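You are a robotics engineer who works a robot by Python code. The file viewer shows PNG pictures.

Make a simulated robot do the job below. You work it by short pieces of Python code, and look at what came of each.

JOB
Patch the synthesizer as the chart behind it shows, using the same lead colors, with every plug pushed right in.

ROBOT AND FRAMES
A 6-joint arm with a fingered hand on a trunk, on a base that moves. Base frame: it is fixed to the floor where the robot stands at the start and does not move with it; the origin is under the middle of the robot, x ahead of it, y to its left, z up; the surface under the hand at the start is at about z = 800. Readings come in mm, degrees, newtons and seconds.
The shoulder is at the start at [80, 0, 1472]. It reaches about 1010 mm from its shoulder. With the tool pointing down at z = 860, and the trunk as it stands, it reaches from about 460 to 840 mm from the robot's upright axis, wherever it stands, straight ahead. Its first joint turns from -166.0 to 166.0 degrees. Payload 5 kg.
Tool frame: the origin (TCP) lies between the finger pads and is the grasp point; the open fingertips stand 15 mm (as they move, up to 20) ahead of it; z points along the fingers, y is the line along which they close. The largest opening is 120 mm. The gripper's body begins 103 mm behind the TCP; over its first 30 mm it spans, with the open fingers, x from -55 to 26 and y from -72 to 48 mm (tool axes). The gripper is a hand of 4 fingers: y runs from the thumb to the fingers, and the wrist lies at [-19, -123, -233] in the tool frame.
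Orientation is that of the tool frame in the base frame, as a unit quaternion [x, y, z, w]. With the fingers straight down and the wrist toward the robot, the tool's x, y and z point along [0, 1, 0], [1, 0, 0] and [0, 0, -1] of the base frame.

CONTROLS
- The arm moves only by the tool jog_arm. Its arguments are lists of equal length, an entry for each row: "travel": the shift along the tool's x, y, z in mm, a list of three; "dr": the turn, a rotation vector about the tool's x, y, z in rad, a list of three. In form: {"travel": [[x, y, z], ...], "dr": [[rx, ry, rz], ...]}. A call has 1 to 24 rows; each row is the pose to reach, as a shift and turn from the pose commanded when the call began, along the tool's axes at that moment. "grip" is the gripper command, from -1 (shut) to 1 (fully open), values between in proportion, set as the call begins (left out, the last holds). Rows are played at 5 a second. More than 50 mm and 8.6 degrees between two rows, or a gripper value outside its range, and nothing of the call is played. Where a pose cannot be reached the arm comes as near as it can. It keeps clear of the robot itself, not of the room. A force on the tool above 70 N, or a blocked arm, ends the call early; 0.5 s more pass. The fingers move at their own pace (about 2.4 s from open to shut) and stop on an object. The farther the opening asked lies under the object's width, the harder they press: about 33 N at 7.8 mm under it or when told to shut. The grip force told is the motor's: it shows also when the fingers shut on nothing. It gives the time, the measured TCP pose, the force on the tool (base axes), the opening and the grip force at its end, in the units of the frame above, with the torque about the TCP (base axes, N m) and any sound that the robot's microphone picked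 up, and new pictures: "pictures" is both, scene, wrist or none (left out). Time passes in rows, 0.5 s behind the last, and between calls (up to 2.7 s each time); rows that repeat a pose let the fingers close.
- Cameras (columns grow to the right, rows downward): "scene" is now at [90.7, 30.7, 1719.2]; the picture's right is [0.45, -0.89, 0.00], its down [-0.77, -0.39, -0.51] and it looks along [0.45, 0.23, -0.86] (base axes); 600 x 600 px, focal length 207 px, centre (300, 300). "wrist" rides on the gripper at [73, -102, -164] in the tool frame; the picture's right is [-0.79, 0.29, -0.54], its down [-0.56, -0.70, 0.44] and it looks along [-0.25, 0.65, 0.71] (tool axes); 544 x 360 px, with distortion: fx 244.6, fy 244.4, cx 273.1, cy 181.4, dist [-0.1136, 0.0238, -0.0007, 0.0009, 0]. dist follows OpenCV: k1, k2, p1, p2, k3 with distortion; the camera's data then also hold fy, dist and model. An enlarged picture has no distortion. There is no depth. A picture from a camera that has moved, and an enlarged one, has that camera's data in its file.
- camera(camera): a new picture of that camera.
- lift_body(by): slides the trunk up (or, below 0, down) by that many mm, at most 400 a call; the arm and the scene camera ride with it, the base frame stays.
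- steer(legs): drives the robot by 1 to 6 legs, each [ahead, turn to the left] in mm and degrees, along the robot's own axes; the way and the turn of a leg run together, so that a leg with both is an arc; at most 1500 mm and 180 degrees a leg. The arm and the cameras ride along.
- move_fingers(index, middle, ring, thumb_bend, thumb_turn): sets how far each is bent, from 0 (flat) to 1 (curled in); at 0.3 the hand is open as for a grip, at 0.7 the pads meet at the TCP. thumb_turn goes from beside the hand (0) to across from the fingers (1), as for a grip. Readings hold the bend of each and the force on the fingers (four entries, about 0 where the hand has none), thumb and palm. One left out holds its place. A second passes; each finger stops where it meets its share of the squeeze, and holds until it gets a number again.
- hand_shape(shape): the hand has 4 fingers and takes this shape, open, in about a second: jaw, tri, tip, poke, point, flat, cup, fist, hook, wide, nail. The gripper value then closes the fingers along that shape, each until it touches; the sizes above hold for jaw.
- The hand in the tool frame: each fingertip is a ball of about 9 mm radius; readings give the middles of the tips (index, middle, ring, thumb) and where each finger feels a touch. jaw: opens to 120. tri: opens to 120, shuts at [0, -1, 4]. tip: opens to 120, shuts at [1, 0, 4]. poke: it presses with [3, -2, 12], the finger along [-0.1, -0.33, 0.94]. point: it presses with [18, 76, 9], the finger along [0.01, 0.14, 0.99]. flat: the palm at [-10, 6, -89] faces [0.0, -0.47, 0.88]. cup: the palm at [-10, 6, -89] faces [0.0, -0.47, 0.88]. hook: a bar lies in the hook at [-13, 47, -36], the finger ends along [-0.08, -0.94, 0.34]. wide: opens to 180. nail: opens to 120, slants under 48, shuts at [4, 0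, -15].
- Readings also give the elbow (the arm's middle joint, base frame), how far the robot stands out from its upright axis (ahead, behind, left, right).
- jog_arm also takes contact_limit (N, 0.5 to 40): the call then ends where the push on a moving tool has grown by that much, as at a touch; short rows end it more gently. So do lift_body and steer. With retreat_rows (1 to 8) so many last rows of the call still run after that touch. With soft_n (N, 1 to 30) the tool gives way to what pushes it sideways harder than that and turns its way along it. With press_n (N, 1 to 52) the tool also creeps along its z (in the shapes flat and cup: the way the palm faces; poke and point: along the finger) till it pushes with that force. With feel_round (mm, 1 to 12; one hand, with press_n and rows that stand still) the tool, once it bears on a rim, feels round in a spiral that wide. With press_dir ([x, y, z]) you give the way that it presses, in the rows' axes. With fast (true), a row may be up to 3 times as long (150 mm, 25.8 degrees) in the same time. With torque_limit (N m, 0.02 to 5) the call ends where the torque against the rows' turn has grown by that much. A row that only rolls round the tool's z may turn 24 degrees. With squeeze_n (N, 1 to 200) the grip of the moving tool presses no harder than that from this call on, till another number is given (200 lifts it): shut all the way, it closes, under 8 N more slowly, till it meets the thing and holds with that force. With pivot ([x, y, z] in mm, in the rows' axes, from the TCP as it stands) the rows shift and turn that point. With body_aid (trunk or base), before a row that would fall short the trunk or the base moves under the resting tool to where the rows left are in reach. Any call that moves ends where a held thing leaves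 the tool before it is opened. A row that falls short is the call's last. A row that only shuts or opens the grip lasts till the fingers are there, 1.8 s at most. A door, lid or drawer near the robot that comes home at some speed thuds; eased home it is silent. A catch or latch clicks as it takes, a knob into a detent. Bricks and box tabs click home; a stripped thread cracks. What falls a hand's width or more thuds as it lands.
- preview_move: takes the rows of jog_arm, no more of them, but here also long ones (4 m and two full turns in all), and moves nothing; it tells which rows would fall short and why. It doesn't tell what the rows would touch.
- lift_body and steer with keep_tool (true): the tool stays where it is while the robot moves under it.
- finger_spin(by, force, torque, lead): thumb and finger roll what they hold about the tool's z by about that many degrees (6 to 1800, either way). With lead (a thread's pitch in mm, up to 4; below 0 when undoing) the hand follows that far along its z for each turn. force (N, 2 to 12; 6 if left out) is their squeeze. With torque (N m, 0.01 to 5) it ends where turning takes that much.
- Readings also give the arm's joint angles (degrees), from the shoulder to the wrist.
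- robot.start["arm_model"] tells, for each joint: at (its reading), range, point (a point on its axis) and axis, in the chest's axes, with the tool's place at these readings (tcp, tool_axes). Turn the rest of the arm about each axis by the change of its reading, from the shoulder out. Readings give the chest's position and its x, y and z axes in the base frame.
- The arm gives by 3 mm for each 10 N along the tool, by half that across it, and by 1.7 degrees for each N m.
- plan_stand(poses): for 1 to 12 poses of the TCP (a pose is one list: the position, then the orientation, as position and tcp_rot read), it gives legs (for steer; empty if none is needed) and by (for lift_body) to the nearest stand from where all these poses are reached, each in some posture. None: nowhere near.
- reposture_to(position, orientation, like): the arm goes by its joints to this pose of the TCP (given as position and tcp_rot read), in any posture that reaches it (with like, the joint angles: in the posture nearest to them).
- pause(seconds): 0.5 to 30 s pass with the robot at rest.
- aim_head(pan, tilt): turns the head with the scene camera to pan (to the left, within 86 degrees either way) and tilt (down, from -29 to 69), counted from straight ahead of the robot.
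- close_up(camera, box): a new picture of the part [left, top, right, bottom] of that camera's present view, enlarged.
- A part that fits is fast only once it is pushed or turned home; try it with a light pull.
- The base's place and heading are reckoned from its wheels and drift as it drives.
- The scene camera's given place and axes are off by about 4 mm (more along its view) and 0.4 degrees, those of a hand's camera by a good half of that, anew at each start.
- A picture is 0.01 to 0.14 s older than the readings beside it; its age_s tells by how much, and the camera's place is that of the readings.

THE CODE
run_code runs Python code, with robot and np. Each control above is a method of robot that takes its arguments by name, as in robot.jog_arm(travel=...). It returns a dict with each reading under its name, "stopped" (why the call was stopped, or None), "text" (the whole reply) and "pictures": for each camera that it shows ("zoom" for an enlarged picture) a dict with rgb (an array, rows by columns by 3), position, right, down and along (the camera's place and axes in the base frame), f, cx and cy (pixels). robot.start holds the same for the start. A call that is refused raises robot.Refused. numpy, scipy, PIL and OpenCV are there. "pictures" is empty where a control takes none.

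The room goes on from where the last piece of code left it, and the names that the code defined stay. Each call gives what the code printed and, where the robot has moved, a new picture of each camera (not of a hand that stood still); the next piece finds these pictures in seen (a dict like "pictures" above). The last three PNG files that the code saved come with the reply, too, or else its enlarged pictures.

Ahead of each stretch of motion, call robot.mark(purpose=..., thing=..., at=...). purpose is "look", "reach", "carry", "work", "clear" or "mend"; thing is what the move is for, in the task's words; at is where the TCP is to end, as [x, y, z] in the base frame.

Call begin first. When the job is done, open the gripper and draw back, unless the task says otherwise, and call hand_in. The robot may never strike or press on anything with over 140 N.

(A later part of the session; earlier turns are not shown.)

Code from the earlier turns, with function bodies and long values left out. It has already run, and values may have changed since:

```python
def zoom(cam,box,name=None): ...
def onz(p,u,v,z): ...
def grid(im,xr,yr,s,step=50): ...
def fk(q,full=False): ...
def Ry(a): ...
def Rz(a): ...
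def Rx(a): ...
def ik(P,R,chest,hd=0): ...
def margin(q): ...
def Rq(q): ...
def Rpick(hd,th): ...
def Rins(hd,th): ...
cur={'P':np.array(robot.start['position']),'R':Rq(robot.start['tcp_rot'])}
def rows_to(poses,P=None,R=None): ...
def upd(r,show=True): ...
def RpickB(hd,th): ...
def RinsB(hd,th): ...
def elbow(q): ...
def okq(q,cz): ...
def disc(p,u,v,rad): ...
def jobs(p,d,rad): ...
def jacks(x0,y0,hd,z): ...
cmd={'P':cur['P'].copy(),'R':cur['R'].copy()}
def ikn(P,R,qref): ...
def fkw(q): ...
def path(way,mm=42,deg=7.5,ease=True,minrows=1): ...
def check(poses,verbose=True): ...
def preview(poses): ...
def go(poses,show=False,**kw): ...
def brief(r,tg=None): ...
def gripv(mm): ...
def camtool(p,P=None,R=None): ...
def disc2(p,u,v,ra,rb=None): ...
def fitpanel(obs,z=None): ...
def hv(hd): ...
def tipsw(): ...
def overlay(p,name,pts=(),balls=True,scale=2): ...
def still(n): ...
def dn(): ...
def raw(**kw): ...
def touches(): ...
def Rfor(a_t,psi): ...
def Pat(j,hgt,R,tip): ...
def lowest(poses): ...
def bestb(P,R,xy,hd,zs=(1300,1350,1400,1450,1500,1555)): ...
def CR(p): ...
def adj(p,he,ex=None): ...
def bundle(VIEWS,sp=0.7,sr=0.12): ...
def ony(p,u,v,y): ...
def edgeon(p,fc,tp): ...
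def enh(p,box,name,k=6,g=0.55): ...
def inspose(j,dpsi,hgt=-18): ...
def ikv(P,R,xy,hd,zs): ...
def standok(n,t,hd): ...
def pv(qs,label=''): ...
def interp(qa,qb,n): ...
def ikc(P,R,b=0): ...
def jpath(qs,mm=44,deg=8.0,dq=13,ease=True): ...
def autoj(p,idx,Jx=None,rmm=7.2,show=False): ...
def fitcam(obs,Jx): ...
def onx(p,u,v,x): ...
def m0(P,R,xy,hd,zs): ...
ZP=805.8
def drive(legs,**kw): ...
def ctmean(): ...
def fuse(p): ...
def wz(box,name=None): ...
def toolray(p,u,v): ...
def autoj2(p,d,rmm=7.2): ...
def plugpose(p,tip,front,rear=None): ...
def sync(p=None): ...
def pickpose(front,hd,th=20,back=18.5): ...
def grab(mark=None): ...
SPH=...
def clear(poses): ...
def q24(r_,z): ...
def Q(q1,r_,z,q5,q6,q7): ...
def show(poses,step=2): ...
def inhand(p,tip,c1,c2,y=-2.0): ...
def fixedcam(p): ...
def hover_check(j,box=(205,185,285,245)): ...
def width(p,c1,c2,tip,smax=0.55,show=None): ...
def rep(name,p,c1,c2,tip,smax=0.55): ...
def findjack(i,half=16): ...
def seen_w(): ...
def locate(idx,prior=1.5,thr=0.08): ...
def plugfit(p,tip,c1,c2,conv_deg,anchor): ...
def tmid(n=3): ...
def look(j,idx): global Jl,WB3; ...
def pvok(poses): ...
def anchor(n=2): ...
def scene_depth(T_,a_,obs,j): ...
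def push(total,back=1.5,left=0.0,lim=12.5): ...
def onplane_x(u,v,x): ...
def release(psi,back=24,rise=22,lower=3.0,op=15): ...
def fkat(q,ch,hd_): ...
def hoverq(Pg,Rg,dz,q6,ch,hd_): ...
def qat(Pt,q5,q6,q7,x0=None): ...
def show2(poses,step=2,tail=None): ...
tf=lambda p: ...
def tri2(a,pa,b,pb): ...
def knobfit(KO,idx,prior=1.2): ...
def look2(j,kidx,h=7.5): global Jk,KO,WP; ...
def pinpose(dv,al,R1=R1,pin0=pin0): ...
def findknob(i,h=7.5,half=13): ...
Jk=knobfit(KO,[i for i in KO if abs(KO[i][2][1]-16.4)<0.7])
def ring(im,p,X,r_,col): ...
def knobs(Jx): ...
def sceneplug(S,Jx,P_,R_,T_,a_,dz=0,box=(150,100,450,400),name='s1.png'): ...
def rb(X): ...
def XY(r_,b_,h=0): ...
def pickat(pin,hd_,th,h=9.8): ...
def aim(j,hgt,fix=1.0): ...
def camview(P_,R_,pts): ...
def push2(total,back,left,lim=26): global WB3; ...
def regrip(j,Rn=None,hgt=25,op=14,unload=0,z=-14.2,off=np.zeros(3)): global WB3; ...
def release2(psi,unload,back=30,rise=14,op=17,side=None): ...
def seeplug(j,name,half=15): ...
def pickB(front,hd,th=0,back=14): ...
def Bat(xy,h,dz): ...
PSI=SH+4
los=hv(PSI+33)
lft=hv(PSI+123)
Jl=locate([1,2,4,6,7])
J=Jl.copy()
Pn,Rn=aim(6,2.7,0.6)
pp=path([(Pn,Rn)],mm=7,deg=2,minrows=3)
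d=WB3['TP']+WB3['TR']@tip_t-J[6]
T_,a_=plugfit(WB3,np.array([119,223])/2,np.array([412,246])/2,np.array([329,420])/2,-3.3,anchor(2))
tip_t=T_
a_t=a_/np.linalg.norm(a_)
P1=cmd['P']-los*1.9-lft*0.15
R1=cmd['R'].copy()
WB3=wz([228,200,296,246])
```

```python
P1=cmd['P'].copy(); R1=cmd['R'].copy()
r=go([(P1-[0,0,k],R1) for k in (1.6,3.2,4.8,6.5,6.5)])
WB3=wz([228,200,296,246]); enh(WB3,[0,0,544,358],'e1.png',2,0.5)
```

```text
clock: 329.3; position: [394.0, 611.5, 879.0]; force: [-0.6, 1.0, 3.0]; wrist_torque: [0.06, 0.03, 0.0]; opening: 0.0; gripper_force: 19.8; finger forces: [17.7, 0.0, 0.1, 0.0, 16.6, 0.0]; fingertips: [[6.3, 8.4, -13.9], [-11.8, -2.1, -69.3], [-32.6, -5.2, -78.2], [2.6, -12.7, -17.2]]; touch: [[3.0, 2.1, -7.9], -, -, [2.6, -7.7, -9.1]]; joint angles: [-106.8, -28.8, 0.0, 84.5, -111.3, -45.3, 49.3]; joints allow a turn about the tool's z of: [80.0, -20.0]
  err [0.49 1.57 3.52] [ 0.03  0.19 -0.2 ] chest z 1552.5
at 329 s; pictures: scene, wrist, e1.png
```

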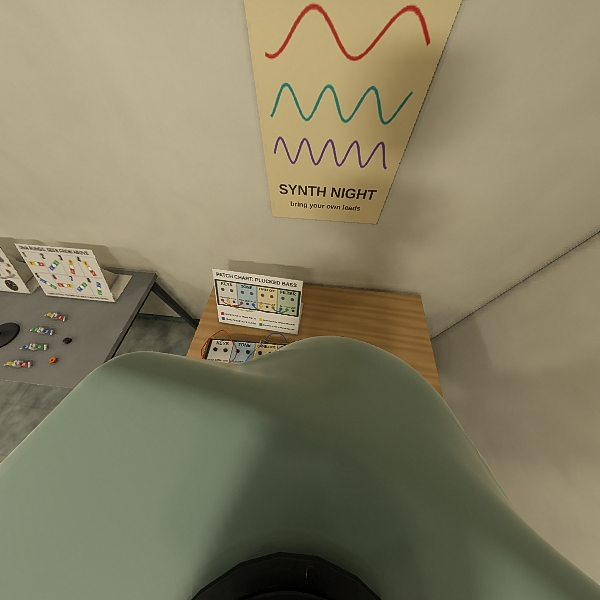

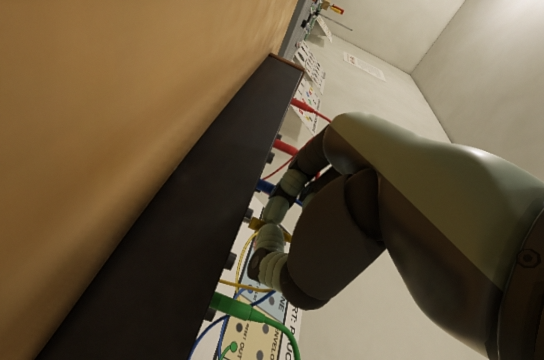

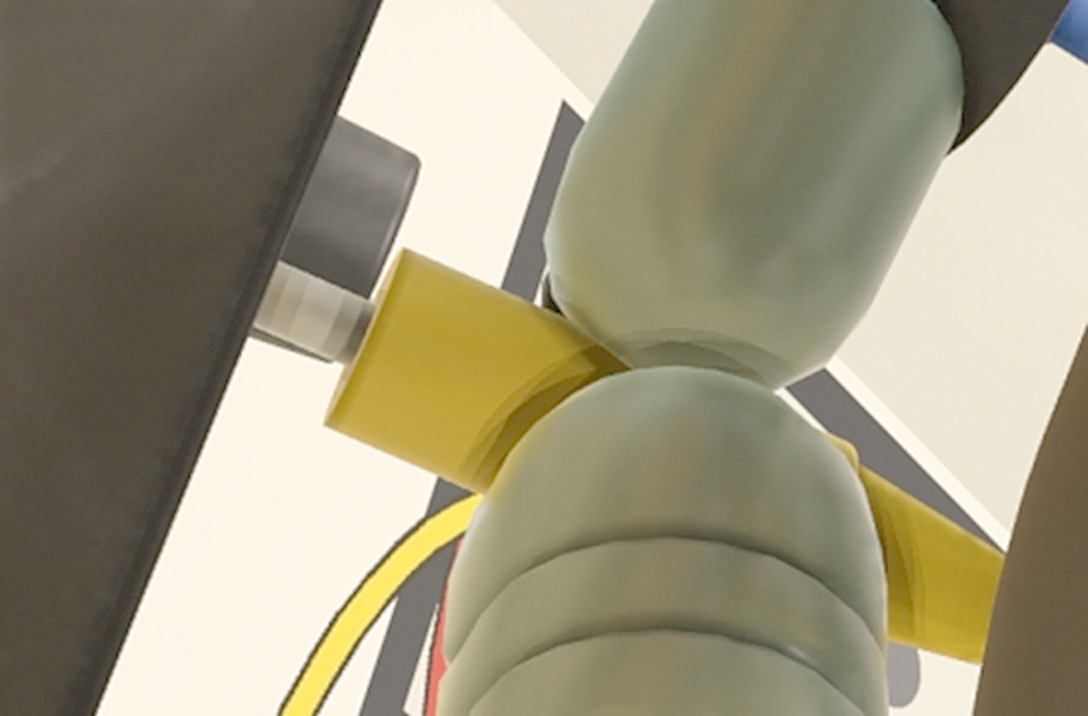

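```python
J=0.5*(J+Jk); print(WB3['TP']-cmd['P'])
regrip(6,Rfor([0.915,-0.115,0.385],PSI),op=15,unload=0.8,off=np.array([-0.2,0.4,2.2]))
```

```text
[0.83 1.37 3.15]
shift [ 4.5   2.98 -1.38]
clock: 331.6; position: [397.2, 611.3, 876.7]; force: [-1.9, -1.8, 0.7]; wrist_torque: [0.05, 0.02, 0.11]; opening: 15.4; gripper_force: 0.0; finger forces: [3.8, 0.1, 0.0, 0.0, 0.0, 0.0]; fingertips: [[5.1, 16.9, -14.5], [-12.3, -5.3, -56.5], [-32.9, -7.3, -66.5], [2.9, -17.7, -17.0]]; touch: [[1.5, 38.9, -14.9], -, -, -]; joint angles: [-94.8, -31.0, 0.0, 89.3, -118.6, -30.9, 59.4]; joints allow a turn about the tool's z of: [110.0, -10.0]
  err [-0.81 -1.61  1.8 ] [0.1  0.34 0.  ] chest z 1551.3
axis in tool [  3.36  -0.39 -13.35]
at 332 s; pictures: scene, wrist, e1.png
```

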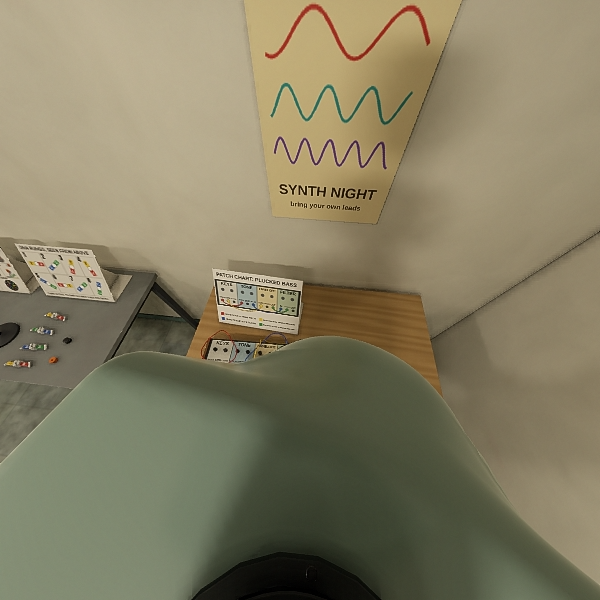

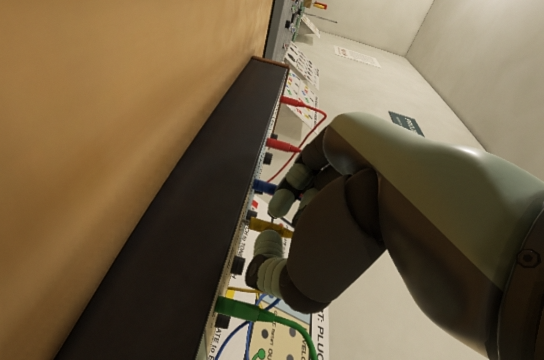

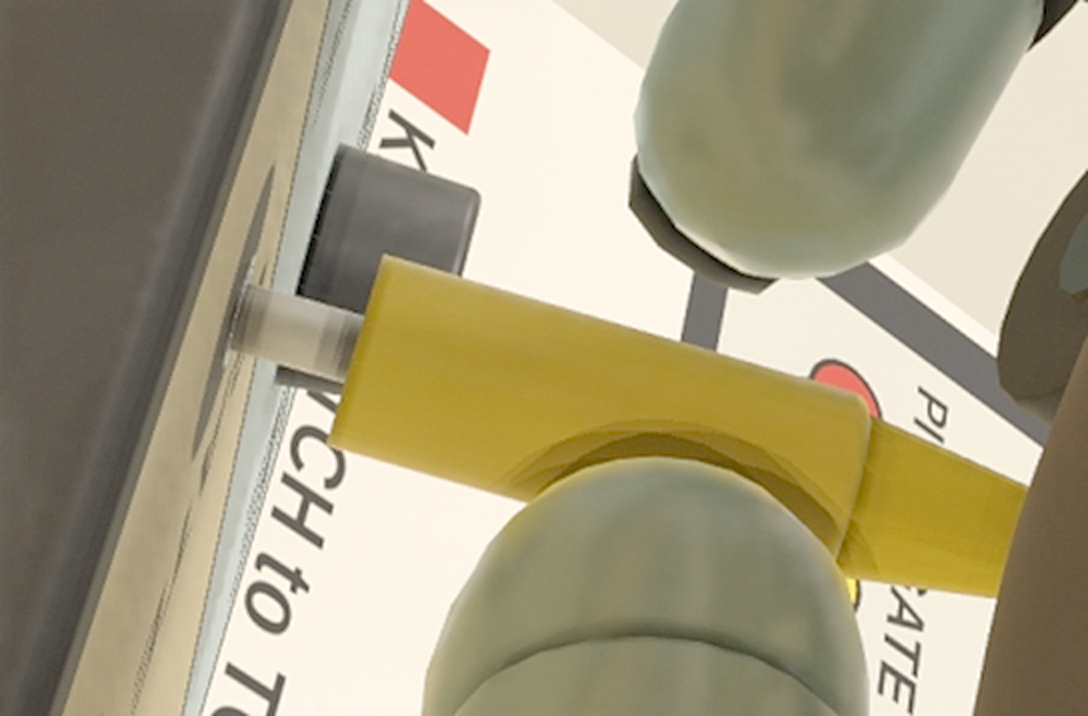

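```python
P1=cmd['P'].copy(); R1=cmd['R'].copy()
r=go([(P1-lft*k,R1) for k in (1.5,3,3,3,3)],grip=-1,squeeze_n=26)
WB3=wz([228,200,296,246]); enh(WB3,[0,0,544,358],'e1.png',2,0.5)
```

```text
clock: 333.1; position: [400.8, 611.7, 877.2]; force: [-1.0, 0.0, 2.0]; mean force: [-1.18, -0.33, 1.99]; wrist_torque: [0.01, 0.01, 0.0]; opening: 5.0; gripper_force: 26.3; finger forces: [14.8, 0.0, 0.1, 0.0, 14.6, 0.0]; fingertips: [[6.5, 9.6, -15.7], [-12.2, -4.4, -64.1], [-32.5, -7.0, -72.0], [2.7, -10.7, -18.1]]; touch: [[4.9, 3.7, -13.7], -, -, [3.7, -5.2, -14.5]]; joint angles: [-93.4, -30.9, 0.0, 89.1, -120.3, -30.2, 60.7]; joints allow a turn about the tool's z of: [110.0, -10.0]
  err [0.34 0.52 2.3 ] [ 0.05  0.07 -0.08] chest z 1551.3
at 333 s; pictures: scene, wrist, e1.png
```

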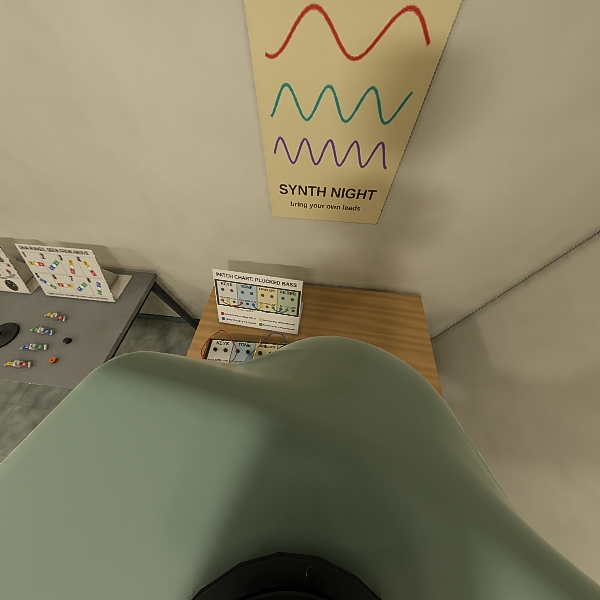

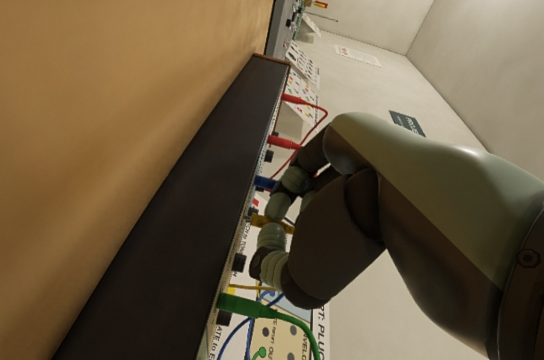

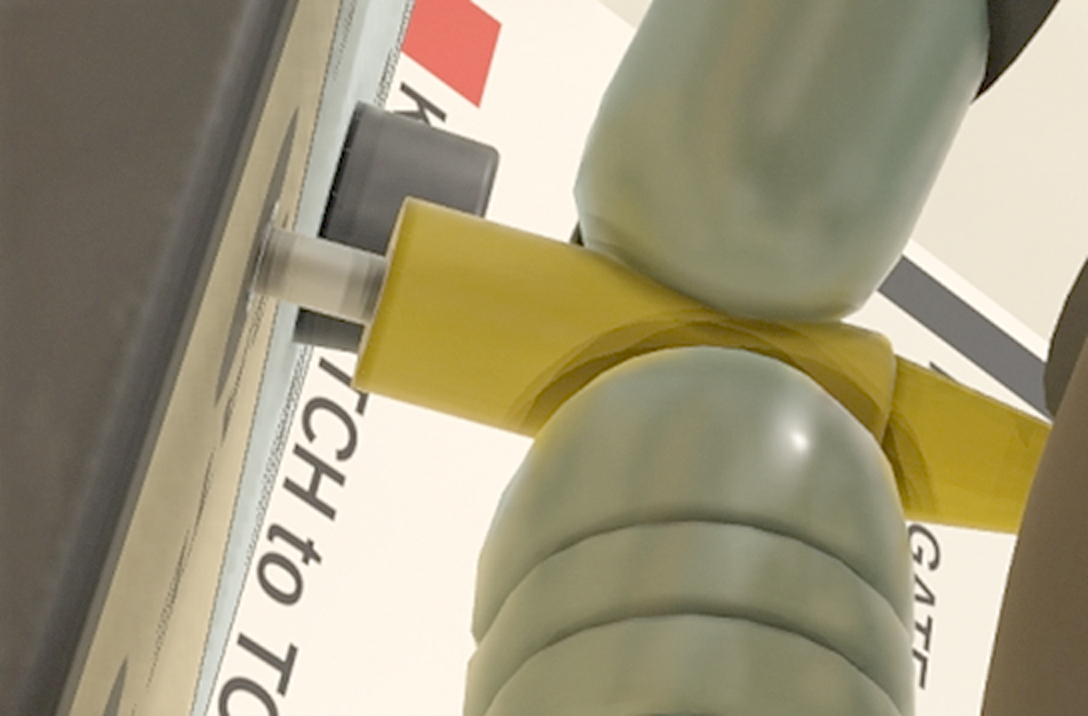

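```python
r=push2(12.0,1.0,-2.3,lim=26)
```

```text
clock: 334.9; position: [401.0, 610.7, 869.4]; force: [-3.2, 1.7, 12.2]; wrist_torque: [-0.02, 0.18, -0.04]; opening: 5.1; gripper_force: 26.2; finger forces: [26.5, 0.1, 0.0, 0.0, 21.1, 0.0]; fingertips: [[6.5, 9.6, -15.7], [-12.6, -1.5, -69.4], [-32.8, -5.1, -78.2], [0.3, -10.8, -17.4]]; touch: [[5.6, 5.2, -13.6], -, -, [4.8, -4.0, -13.1]]; joint angles: [-92.9, -30.4, 0.0, 87.2, -123.3, -30.7, 64.0]; joints allow a turn about the tool's z of: [110.0, -10.0]
  err [-0.76  1.67  6.5 ] [ 0.47  0.42 -0.16] chest z 1552.3
at 335 s; pictures: scene, wrist, e1.png
```

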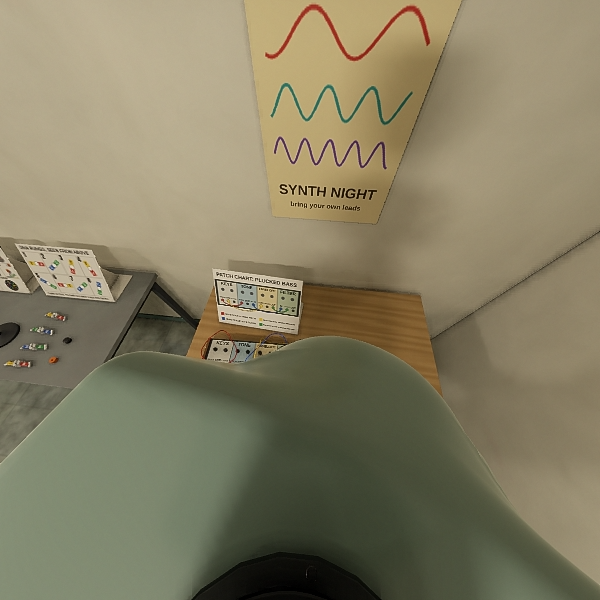

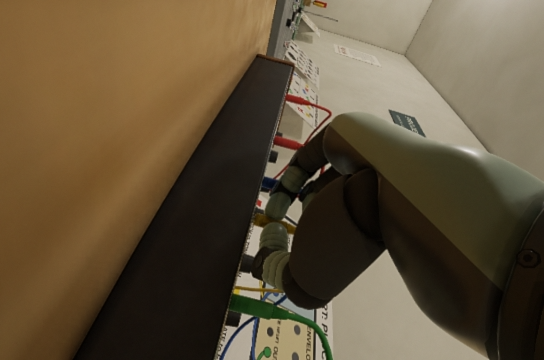

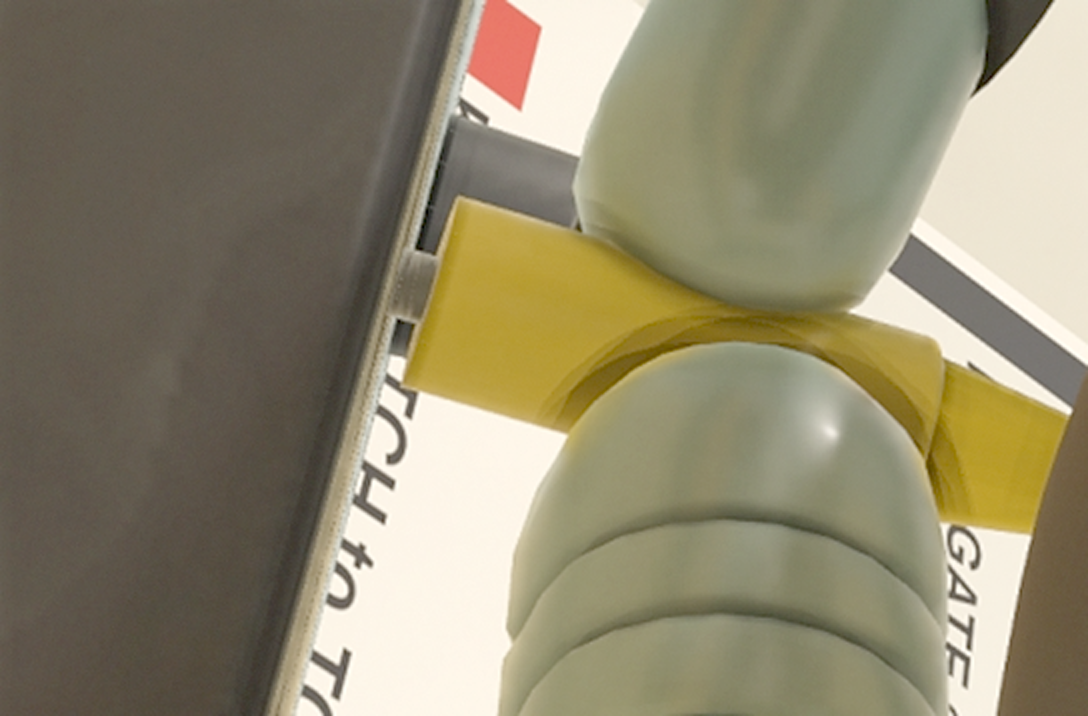

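```python
P1=cmd['P'].copy(); R1=cmd['R'].copy(); dv=-los*1.2+lft*0.0
r=go([(P1+dv*f-[0,0,k],R1) for k,f in ((1.2,0.6),(2.6,1),(4,1),(4,1))],contact_limit=14)
WB3=wz([228,200,296,246]); enh(WB3,[0,0,544,358],'e1.png',2,0.5)
```

```text
clock: 336.1; position: [400.1, 610.7, 866.1]; force: [-5.1, 1.5, 14.7]; wrist_torque: [-0.02, 0.16, -0.03]; opening: 4.7; gripper_force: 26.5; finger forces: [25.6, 0.0, 0.1, 0.0, 21.5, 0.0]; fingertips: [[4.8, 10.5, -15.9], [-12.6, -1.5, -69.4], [-32.8, -5.1, -78.2], [0.1, -10.4, -17.6]]; touch: [[4.0, 5.5, -13.6], -, -, [1.5, -3.8, -13.6]]; joint angles: [-93.6, -30.1, 0.0, 86.4, -123.0, -31.4, 64.1]; joints allow a turn about the tool's z of: [100.0, -10.0]; heard: snap
  err [-0.97  2.65  7.2 ] [ 0.46  0.33 -0.33] chest z 1552.3
at 336 s; pictures: scene, wrist, e1.png
```

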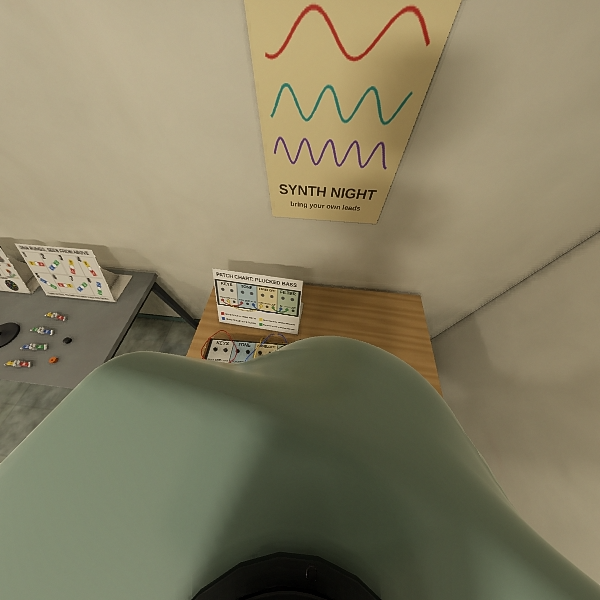

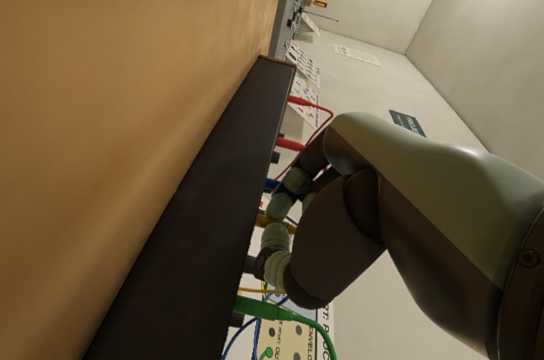

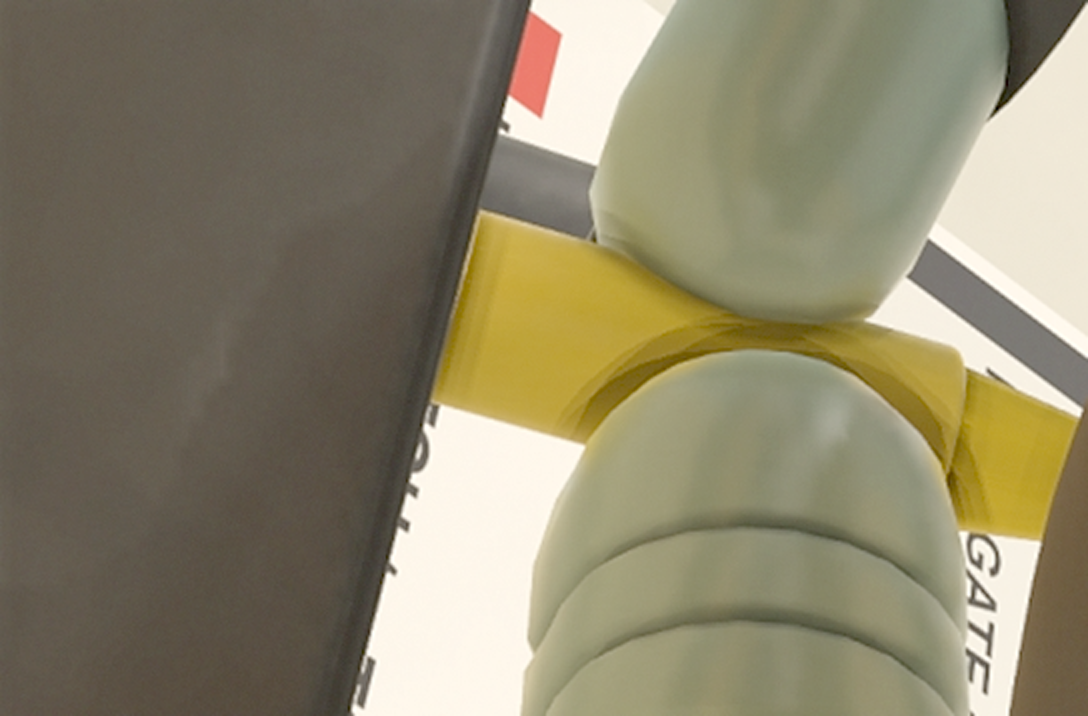

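```python
P1=cmd['P'].copy(); R1=cmd['R'].copy(); dv=lft*3.0+los*0.3
r=go([(P1+dv*min(1,k/6)+[0,0,k],R1) for k in (2.5,5.5,7.6,8.6,8.6,8.6)])
WB3=wz([228,200,296,246]); enh(WB3,[0,0,544,358],'e1.png',2,0.5)
```

```text
clock: 337.4; position: [398.3, 610.7, 869.3]; force: [-1.9, 0.0, 0.0]; mean force: [-1.48, 0.71, -0.18]; wrist_torque: [-0.03, -0.06, -0.05]; opening: 4.3; gripper_force: 11.7; finger forces: [9.8, 0.0, 0.0, 0.0, 9.0, 0.1]; fingertips: [[5.3, 10.2, -15.1], [-12.1, -2.5, -70.1], [-33.2, -4.9, -79.0], [2.2, -12.1, -17.1]]; touch: [[4.2, 3.6, -14.4], -, -, [2.4, -5.1, -13.9]]; joint angles: [-94.7, -30.4, 0.0, 87.4, -120.4, -31.8, 61.5]; joints allow a turn about the tool's z of: [110.0, -10.0]
  err [-0.49  0.67  1.8 ] [-0.07  0.21 -0.14] chest z 1551.9
at 337 s; pictures: scene, wrist, e1.png
```

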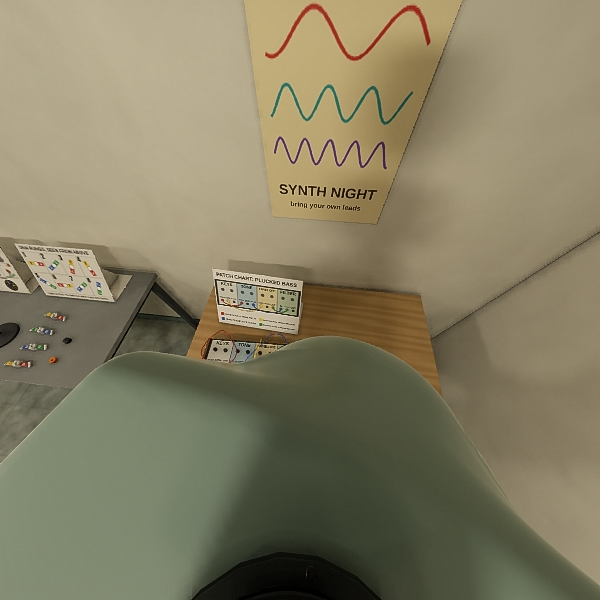

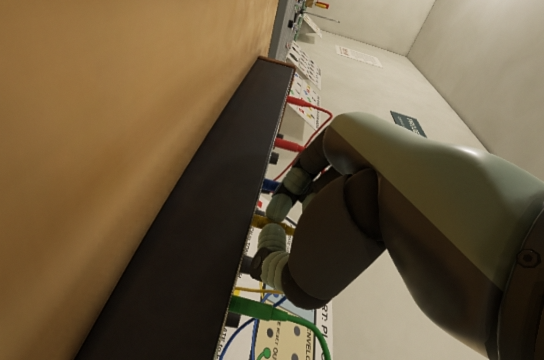

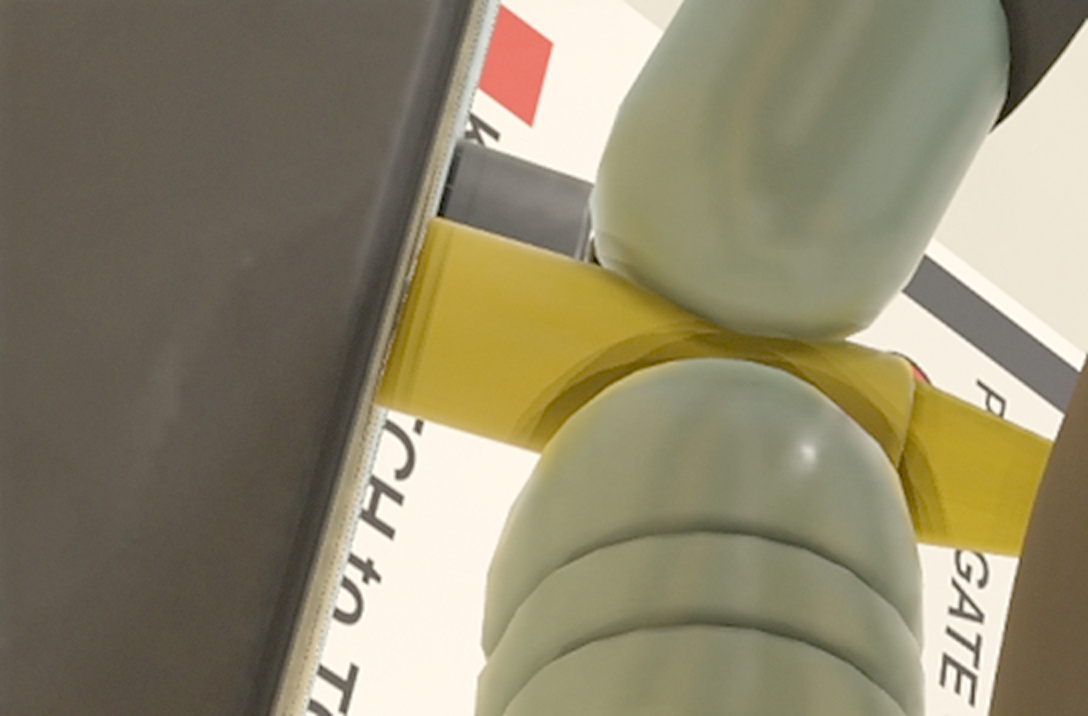

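```python
P1=cmd['P'].copy(); R1=cmd['R'].copy()
r=go([(P1+[0,0,1.3],R1)]*3)
WB3=wz([228,200,296,246]); enh(WB3,[0,0,544,358],'e1.png',2,0.5)
```

```text
clock: 338.1; position: [399.2, 610.6, 869.5]; force: [-1.6, -0.1, -0.1]; mean force: [-1.02, -0.53, 0.26]; wrist_torque: [0.06, -0.1, 0.01]; opening: 4.3; gripper_force: 11.6; finger forces: [9.3, 0.0, 0.0, 0.1, 8.4, 0.0]; fingertips: [[5.5, 9.9, -16.2], [-12.1, -2.5, -70.1], [-32.3, -4.7, -78.3], [2.2, -12.1, -17.1]]; touch: [[3.9, 4.7, -13.0], -, -, [2.6, -5.0, -13.9]]; joint angles: [-94.9, -30.5, 0.0, 87.6, -120.1, -31.9, 61.2]; joints allow a turn about the tool's z of: [110.0, -10.0]
  err [0.41 0.57 0.7 ] [ 0.02  0.08 -0.24] chest z 1551.9
at 338 s; pictures: scene, wrist, e1.png
```

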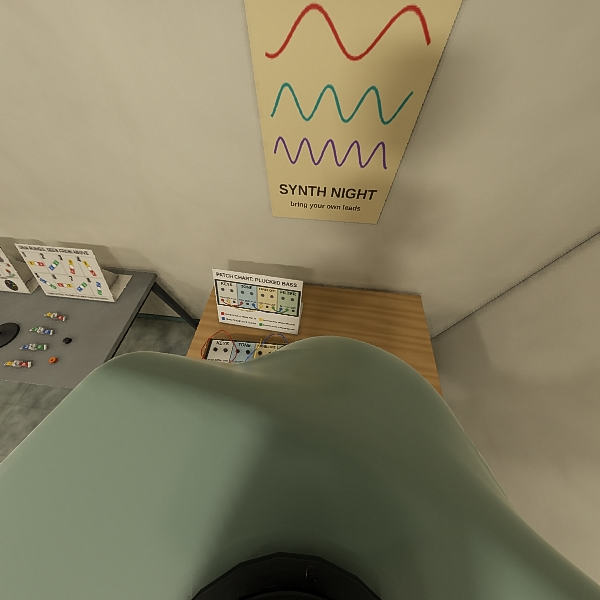

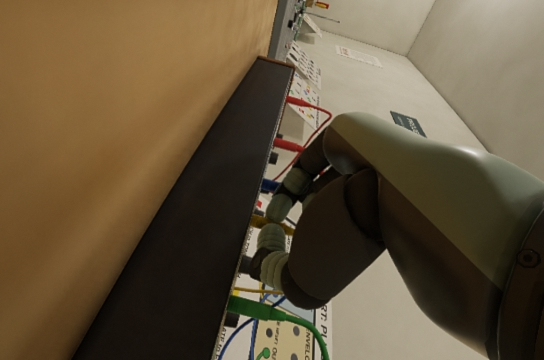

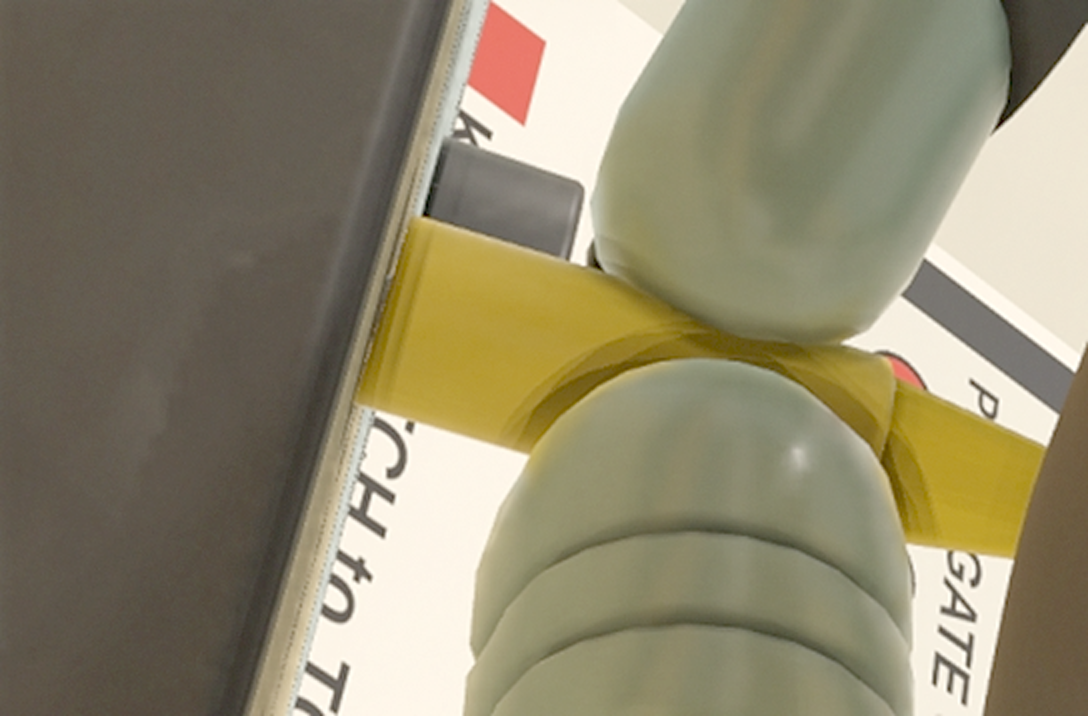

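```python
robot.mark(purpose='clear',thing='yellow plug in ENVELOPE gate',at=[float(v) for v in cmd['P']-hv(PSI)*30+[0,0,14]])
r=release2(PSI,-0.5,back=30,rise=14,op=13,side=-hv(PSI+90)*1.0)
seeplug(6,'e1.png',12); seeplug(5,'e2.png',12)
SZ=zoom('scene',[235,320,315,370]); enh(SZ,[0,100,600,500],'e3.png',2,0.7)
```

```text
clock: 339.8; position: [371.1, 598.6, 884.1]; force: [0.4, 1.2, 1.3]; wrist_torque: [-0.01, 0.0, 0.0]; opening: 13.9; gripper_force: 0.1; finger forces: [0.0, 0.1, 0.0, 0.0, 0.0, 0.0]; fingertips: [[4.1, 15.8, -15.1], [-11.9, -3.0, -60.1], [-33.2, -8.7, -66.0], [1.2, -15.8, -16.6]]; joint angles: [-114.0, -32.6, 0.0, 91.4, -100.9, -46.4, 49.9]; joints allow a turn about the tool's z of: [50.0, -20.0]
  err [-0.18  0.57  1.8 ] [ 0.05  0.25 -0.33] chest z 1552.0
6 [239.11 232.46]
5 [249.73 197.89]
at 340 s; pictures: scene, wrist, e1.png, e2.png, e3.png
```

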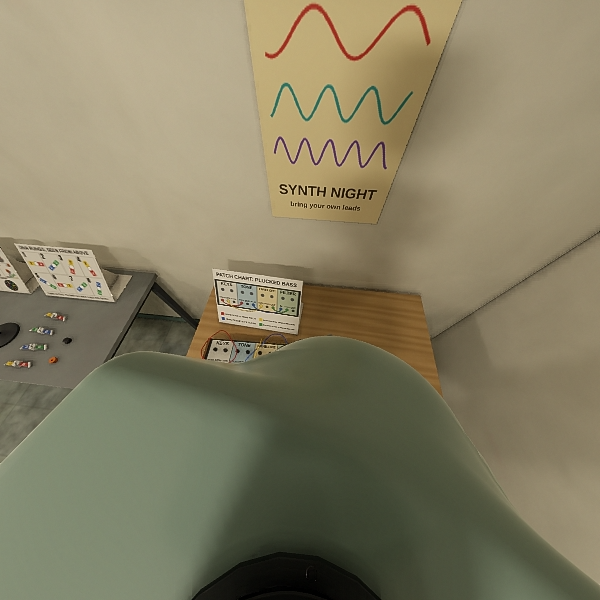

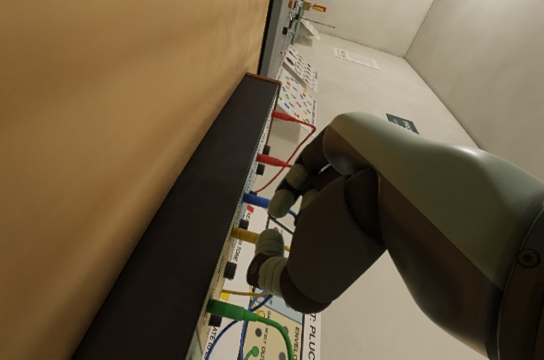

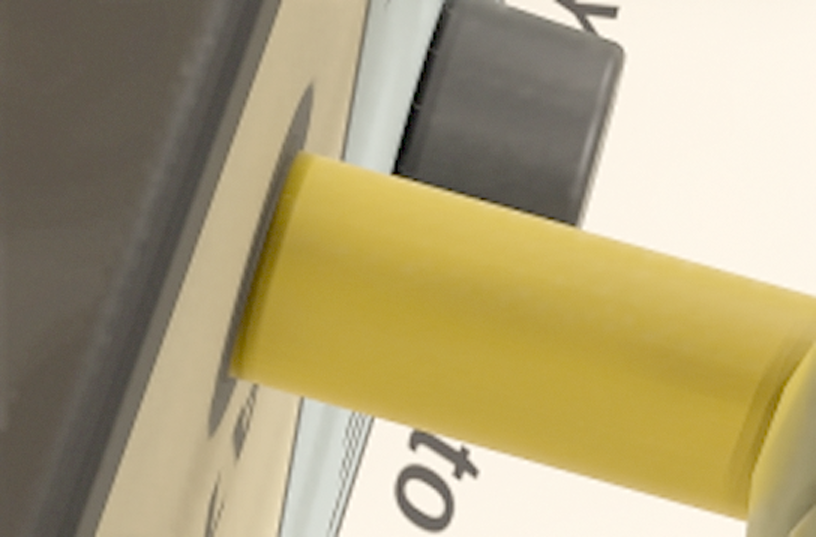

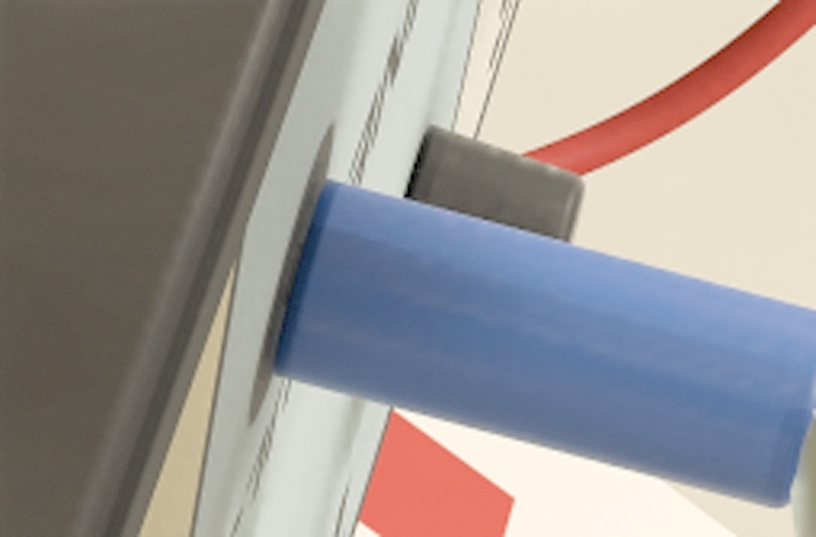

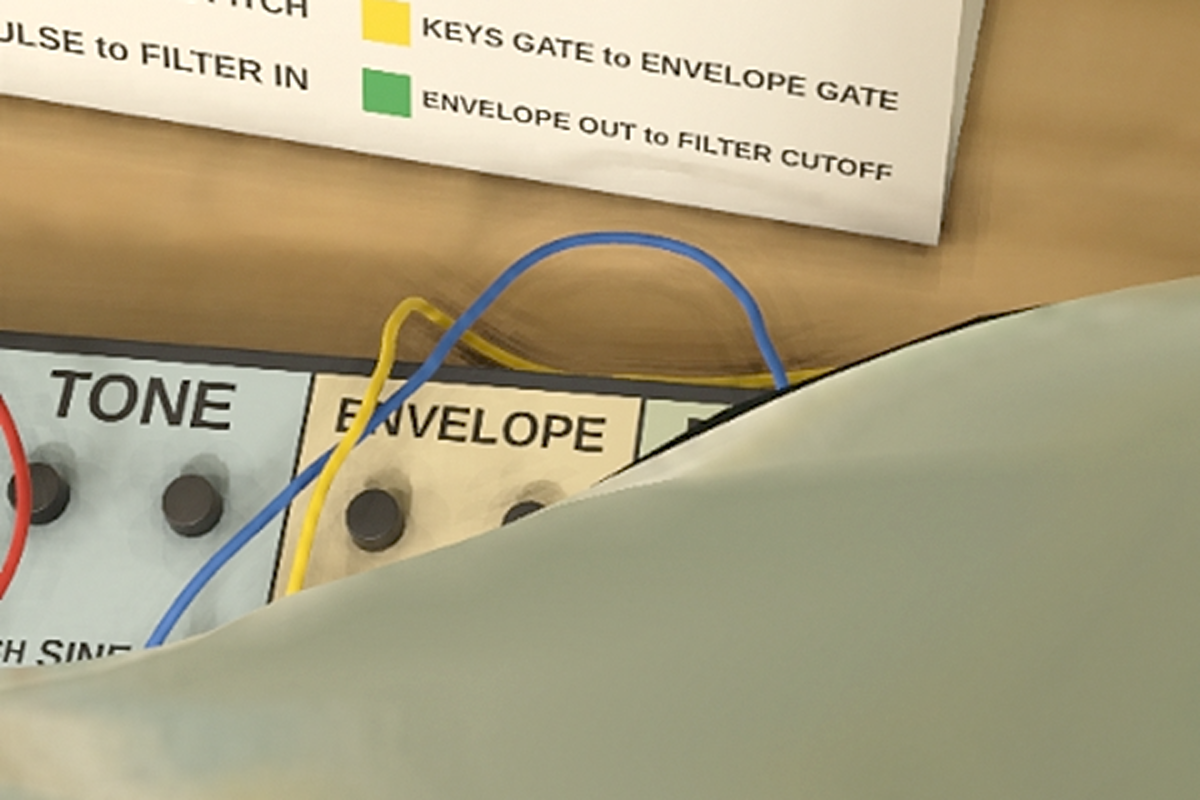

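```python
def s3(u,v): return (u/2,v/2+100)
for (u,v) in [(415,300),(480,350),(560,375),(660,380),(780,382),(830,374)]: print(np.round(onz(SZ,*s3(u,v),803)),end=' ')
print()
WB=wz([180,230,360,350]); enh(WB,[0,0,544,362],'e1.png',2,0.6)
print(SPH)
S2=zoom('scene',[290,315,390,375]); enh(S2,[0,100,600,500],'e2.png',2,0.7)
for u in (100,300,500,700,900,1100): print(np.round(onz(S2,u/2,300,803)),end=' ')
```

```text
[535. 659. 803.] [528. 631. 803.] [530. 603. 803.] [541. 571. 803.] [555. 534. 803.] [564. 520. 803.] 
[((73, -102, -164), 30), ((-19, -123, -233), 65), ((-15, -80, -175), 55), ((-15, -20, -120), 55), ((-15, 35, -90), 45), ((3, -45, -55), 22), ((-20, 25, -40), 30), ((5, 0, -12), 14), ((3, -36, -22), 13), ((33, -2, 0), 4)]
[571. 480. 803.] [602. 403. 803.] [633. 327. 803.] [664. 250. 803.] [695. 174. 803.] [726.  97. 803.]
at 340 s; pictures: e1.png, e2.png
```

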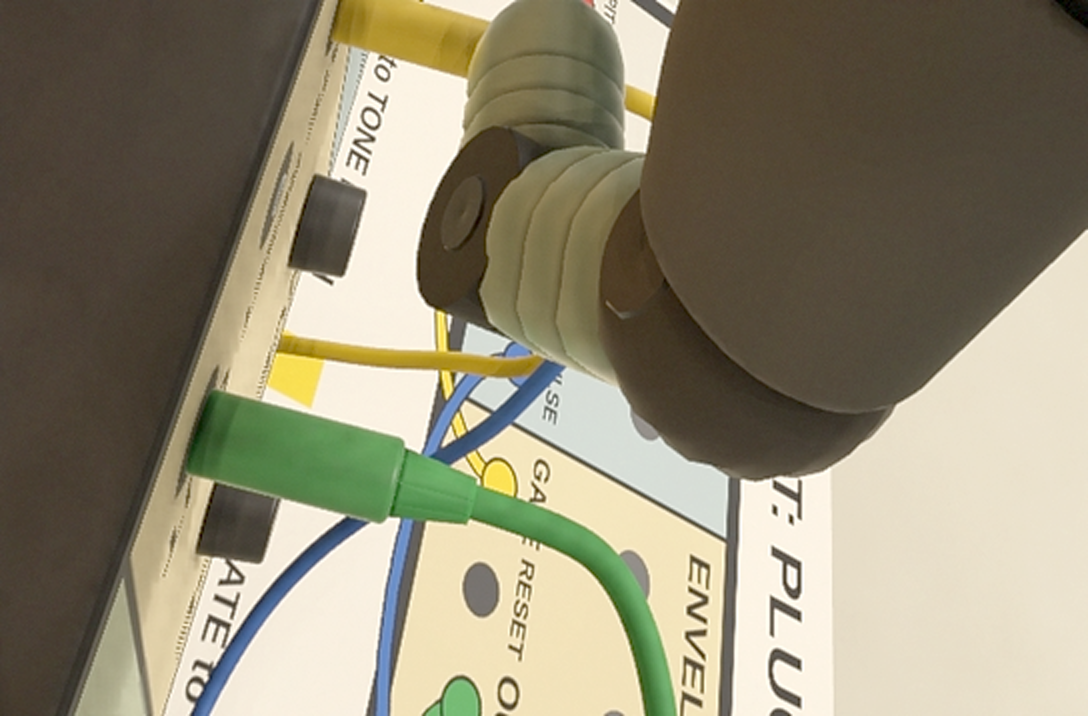

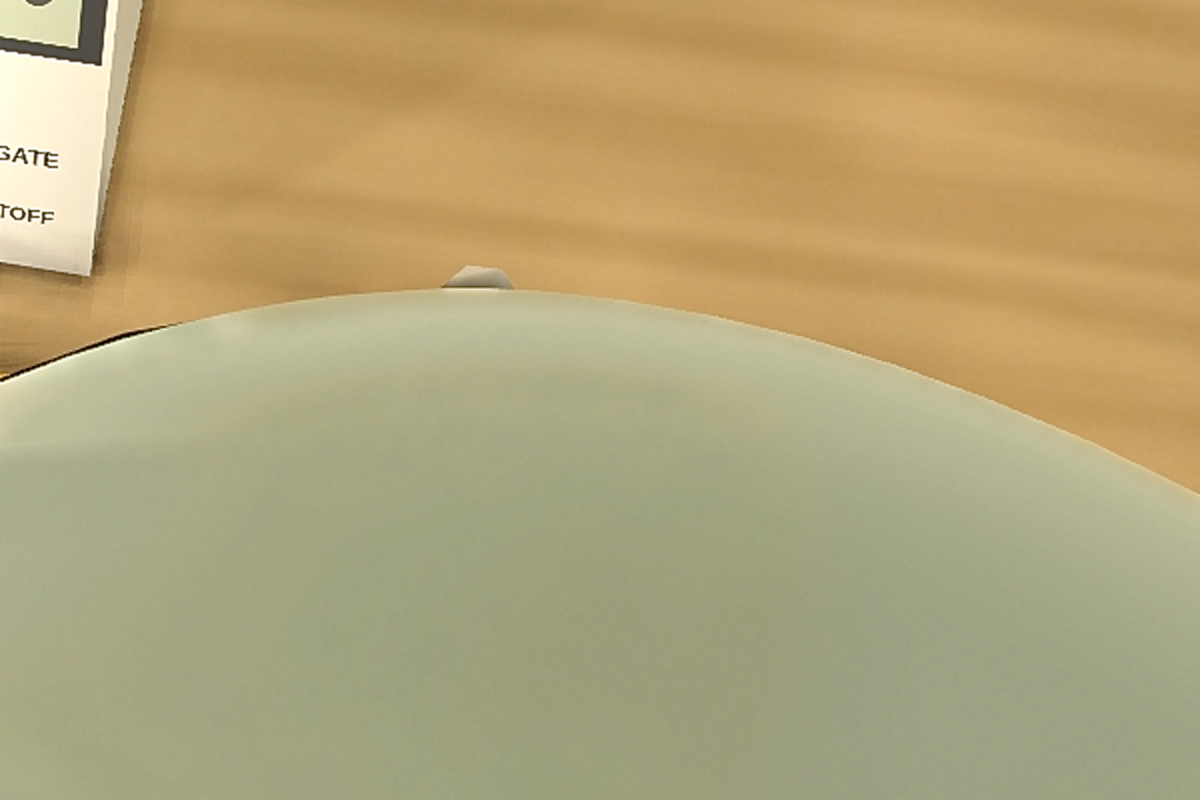

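```python
pts=[(590,470,805),(622,420,805),(650,375,805),(560,437,855),(619,505,801)]
for P_,q5,q6,q7 in [((560,430,985),-44,-80,-10),((580,410,975),-30,-88,-35),((600,400,960),-15,-95,-70),((580,430,985),-45,-72,20),((600,400,970),-40,-80,50),((610,400,950),-45,-88,90)]:
    q=qat(P_,q5,q6,q7); Pq,Rq=fkw(q); print(P_,np.round(q[[0,1,3,4,5,6]]),round(okq(q,1552)),camview(Pq,Rq,pts),end=' '); clear([(Pq,Rq)])
ch,hd_=cur['chest'],cur['hd']
for F,h in [((622,420),-50),((622,420),-58),((622,420),-66),((622,420),-74)]:
    P_,R_=pickpose(np.array([*F,ZP]),h,20); s=ik(P_,R_,ch,hd_); print(F,h,[np.round(q[[0,1,3,4,5,6]]).tolist() for q in s],end=' '); clear([(P_,R_)])
```

```text
(560, 430, 985) [-57. -20. 121. -44. -80. -10.] 7 [(167, 138), (181, 177), (190, 204), (169, 177), (189, 114)] clearance chart 162 synth 104 table 157
(580, 410, 975) [-45. -13. 118. -30. -88. -35.] 10 [(209, 118), (216, 160), (222, 191), (196, 150), (235, 100)] clearance chart 131 synth 102 table 152
(600, 400, 960) [-34.  -7. 114. -15. -95. -70.] 16 [(259, 129), (249, 171), (241, 205), (236, 140), (288, 125)] clearance chart 116 synth 102 table 143
(580, 430, 985) [-51. -23. 122. -45. -72.  20.] -2 [(116, 207), (157, 229), (185, 245), (139, 247), (121, 169)] clearance chart 159 synth 111 table 162
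(600, 400, 970) [-40. -18. 120. -40. -80.  50.] -1 [(111, 274), (166, 255), (202, 242), (156, 303), (82, 240)] clearance chart 147 synth 119 table 160
(610, 400, 950) [-43. -15. 113. -45. -88.  90.] 8 [(166, 345), (198, 290), (220, 254), (225, 344), (116, 338)] clearance chart 136 synth 104 table 148
(622, 420) -50 [[-39.0, 20.0, 46.0, -20.0, -102.0, -176.0], [-39.0, 20.0, 46.0, 160.0, 102.0, 4.0]] clearance chart 22 synth -24 table -7
(622, 420) -58 [[-37.0, 24.0, 39.0, -16.0, -102.0, -170.0], [-37.0, 24.0, 39.0, 164.0, 102.0, 10.0]] clearance chart 23 synth -23 table -7
(622, 420) -66 [[-35.0, 28.0, 31.0, -12.0, -100.0, -164.0], [-35.0, 28.0, 31.0, 168.0, 100.0, 16.0]] clearance chart 18 synth -21 table -7
(622, 420) -74 [[-33.0, 34.0, 20.0, -8.0, -95.0, -159.0], [-33.0, 34.0, 20.0, 172.0, 95.0, 21.0]] clearance chart 6 synth -15 table -7
at 340 s; pictures: none, as the robot has not moved
```

```python
q1=qat([375,592,948],-94,-47,38)
q2=qat([462,535,1000],-70,-62,16)
q3=qat([565,432,985],-42,-82,-12)
ps=jpath([q1,q2,q3]); ps=ps+[ps[-1]]; show2(ps,2); clear(ps)
if pvok(ps):
    robot.mark(purpose='reach',thing='yellow lead, second plug',at=[612.,436.,795.])
    r=go(ps,grip=gripv(20))
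    WZ=wz([110,90,260,240]); enh(WZ,[0,0,544,360],'e1.png',2,0.55)
```

```text
0 [372. 593. 902.] [-115.  -35.   95. -100.  -46.   47.] m 31 plug hd 167 dip 81 g [ 0.92 -0.11  0.37] W [230. 390. 993.]
2 [387. 597. 977.] [-113.  -38.  110.  -88.  -49.   32.] m 28 plug hd 157 dip 81 g [ 0.92 -0.12  0.37] W [ 227.  407. 1066.]
4 [ 432.  572. 1004.] [-106.  -37.  117.  -78.  -56.   23.] m 29 plug hd 156 dip 78 g [ 0.9  -0.11  0.42] W [ 234.  430. 1106.]
6 [467. 527. 997.] [-97. -36. 120. -69. -63.  15.] m 23 plug hd 171 dip 76 g [ 0.88 -0.01  0.48] W [ 250.  444. 1123.]
8 [489. 484. 979.] [-87. -33. 120. -60. -69.   6.] m 16 plug hd -179 dip 71 g [0.84 0.12 0.52] W [ 275.  464. 1132.]
10 [511. 457. 971.] [-75. -28. 120. -51. -75.  -2.] m 10 plug hd 177 dip 64 g [0.79 0.23 0.57] W [ 318.  492. 1148.]
12 [551. 438. 979.] [-60. -20. 120. -44. -81. -10.] m 7 plug hd 163 dip 58 g [0.72 0.28 0.63] W [ 390.  512. 1176.]
14 [565. 432. 985.] [-56. -18. 120. -42. -82. -12.] m 8 plug hd 159 dip 57 g [0.7  0.29 0.65] W [ 413.  512. 1185.]
clearance chart 156 synth 14 table 54
every row is in reach
Traceback (most recent call last):
  File "code280", line 7, in <module>
    r=go(ps,grip=gripv(20))
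  File "code16", line 42, in go
    r=robot.jog_arm(travel=t,dr=d,**kw); upd(r,False)
                                         ~~~^^^^^^^^^
  File "code10", line 3, in upd
    cur['P']=np.array(r['position'],float); cur['R']=Rq(r['tcp_rot']); cur['q']=np.array(r['joint angles']); cur['r']=r
                                                     ~~^^^^^^^^^^^^^^
TypeError: 'numpy.ndarray' object is not callable
at 344 s; pictures: scene, wrist
```

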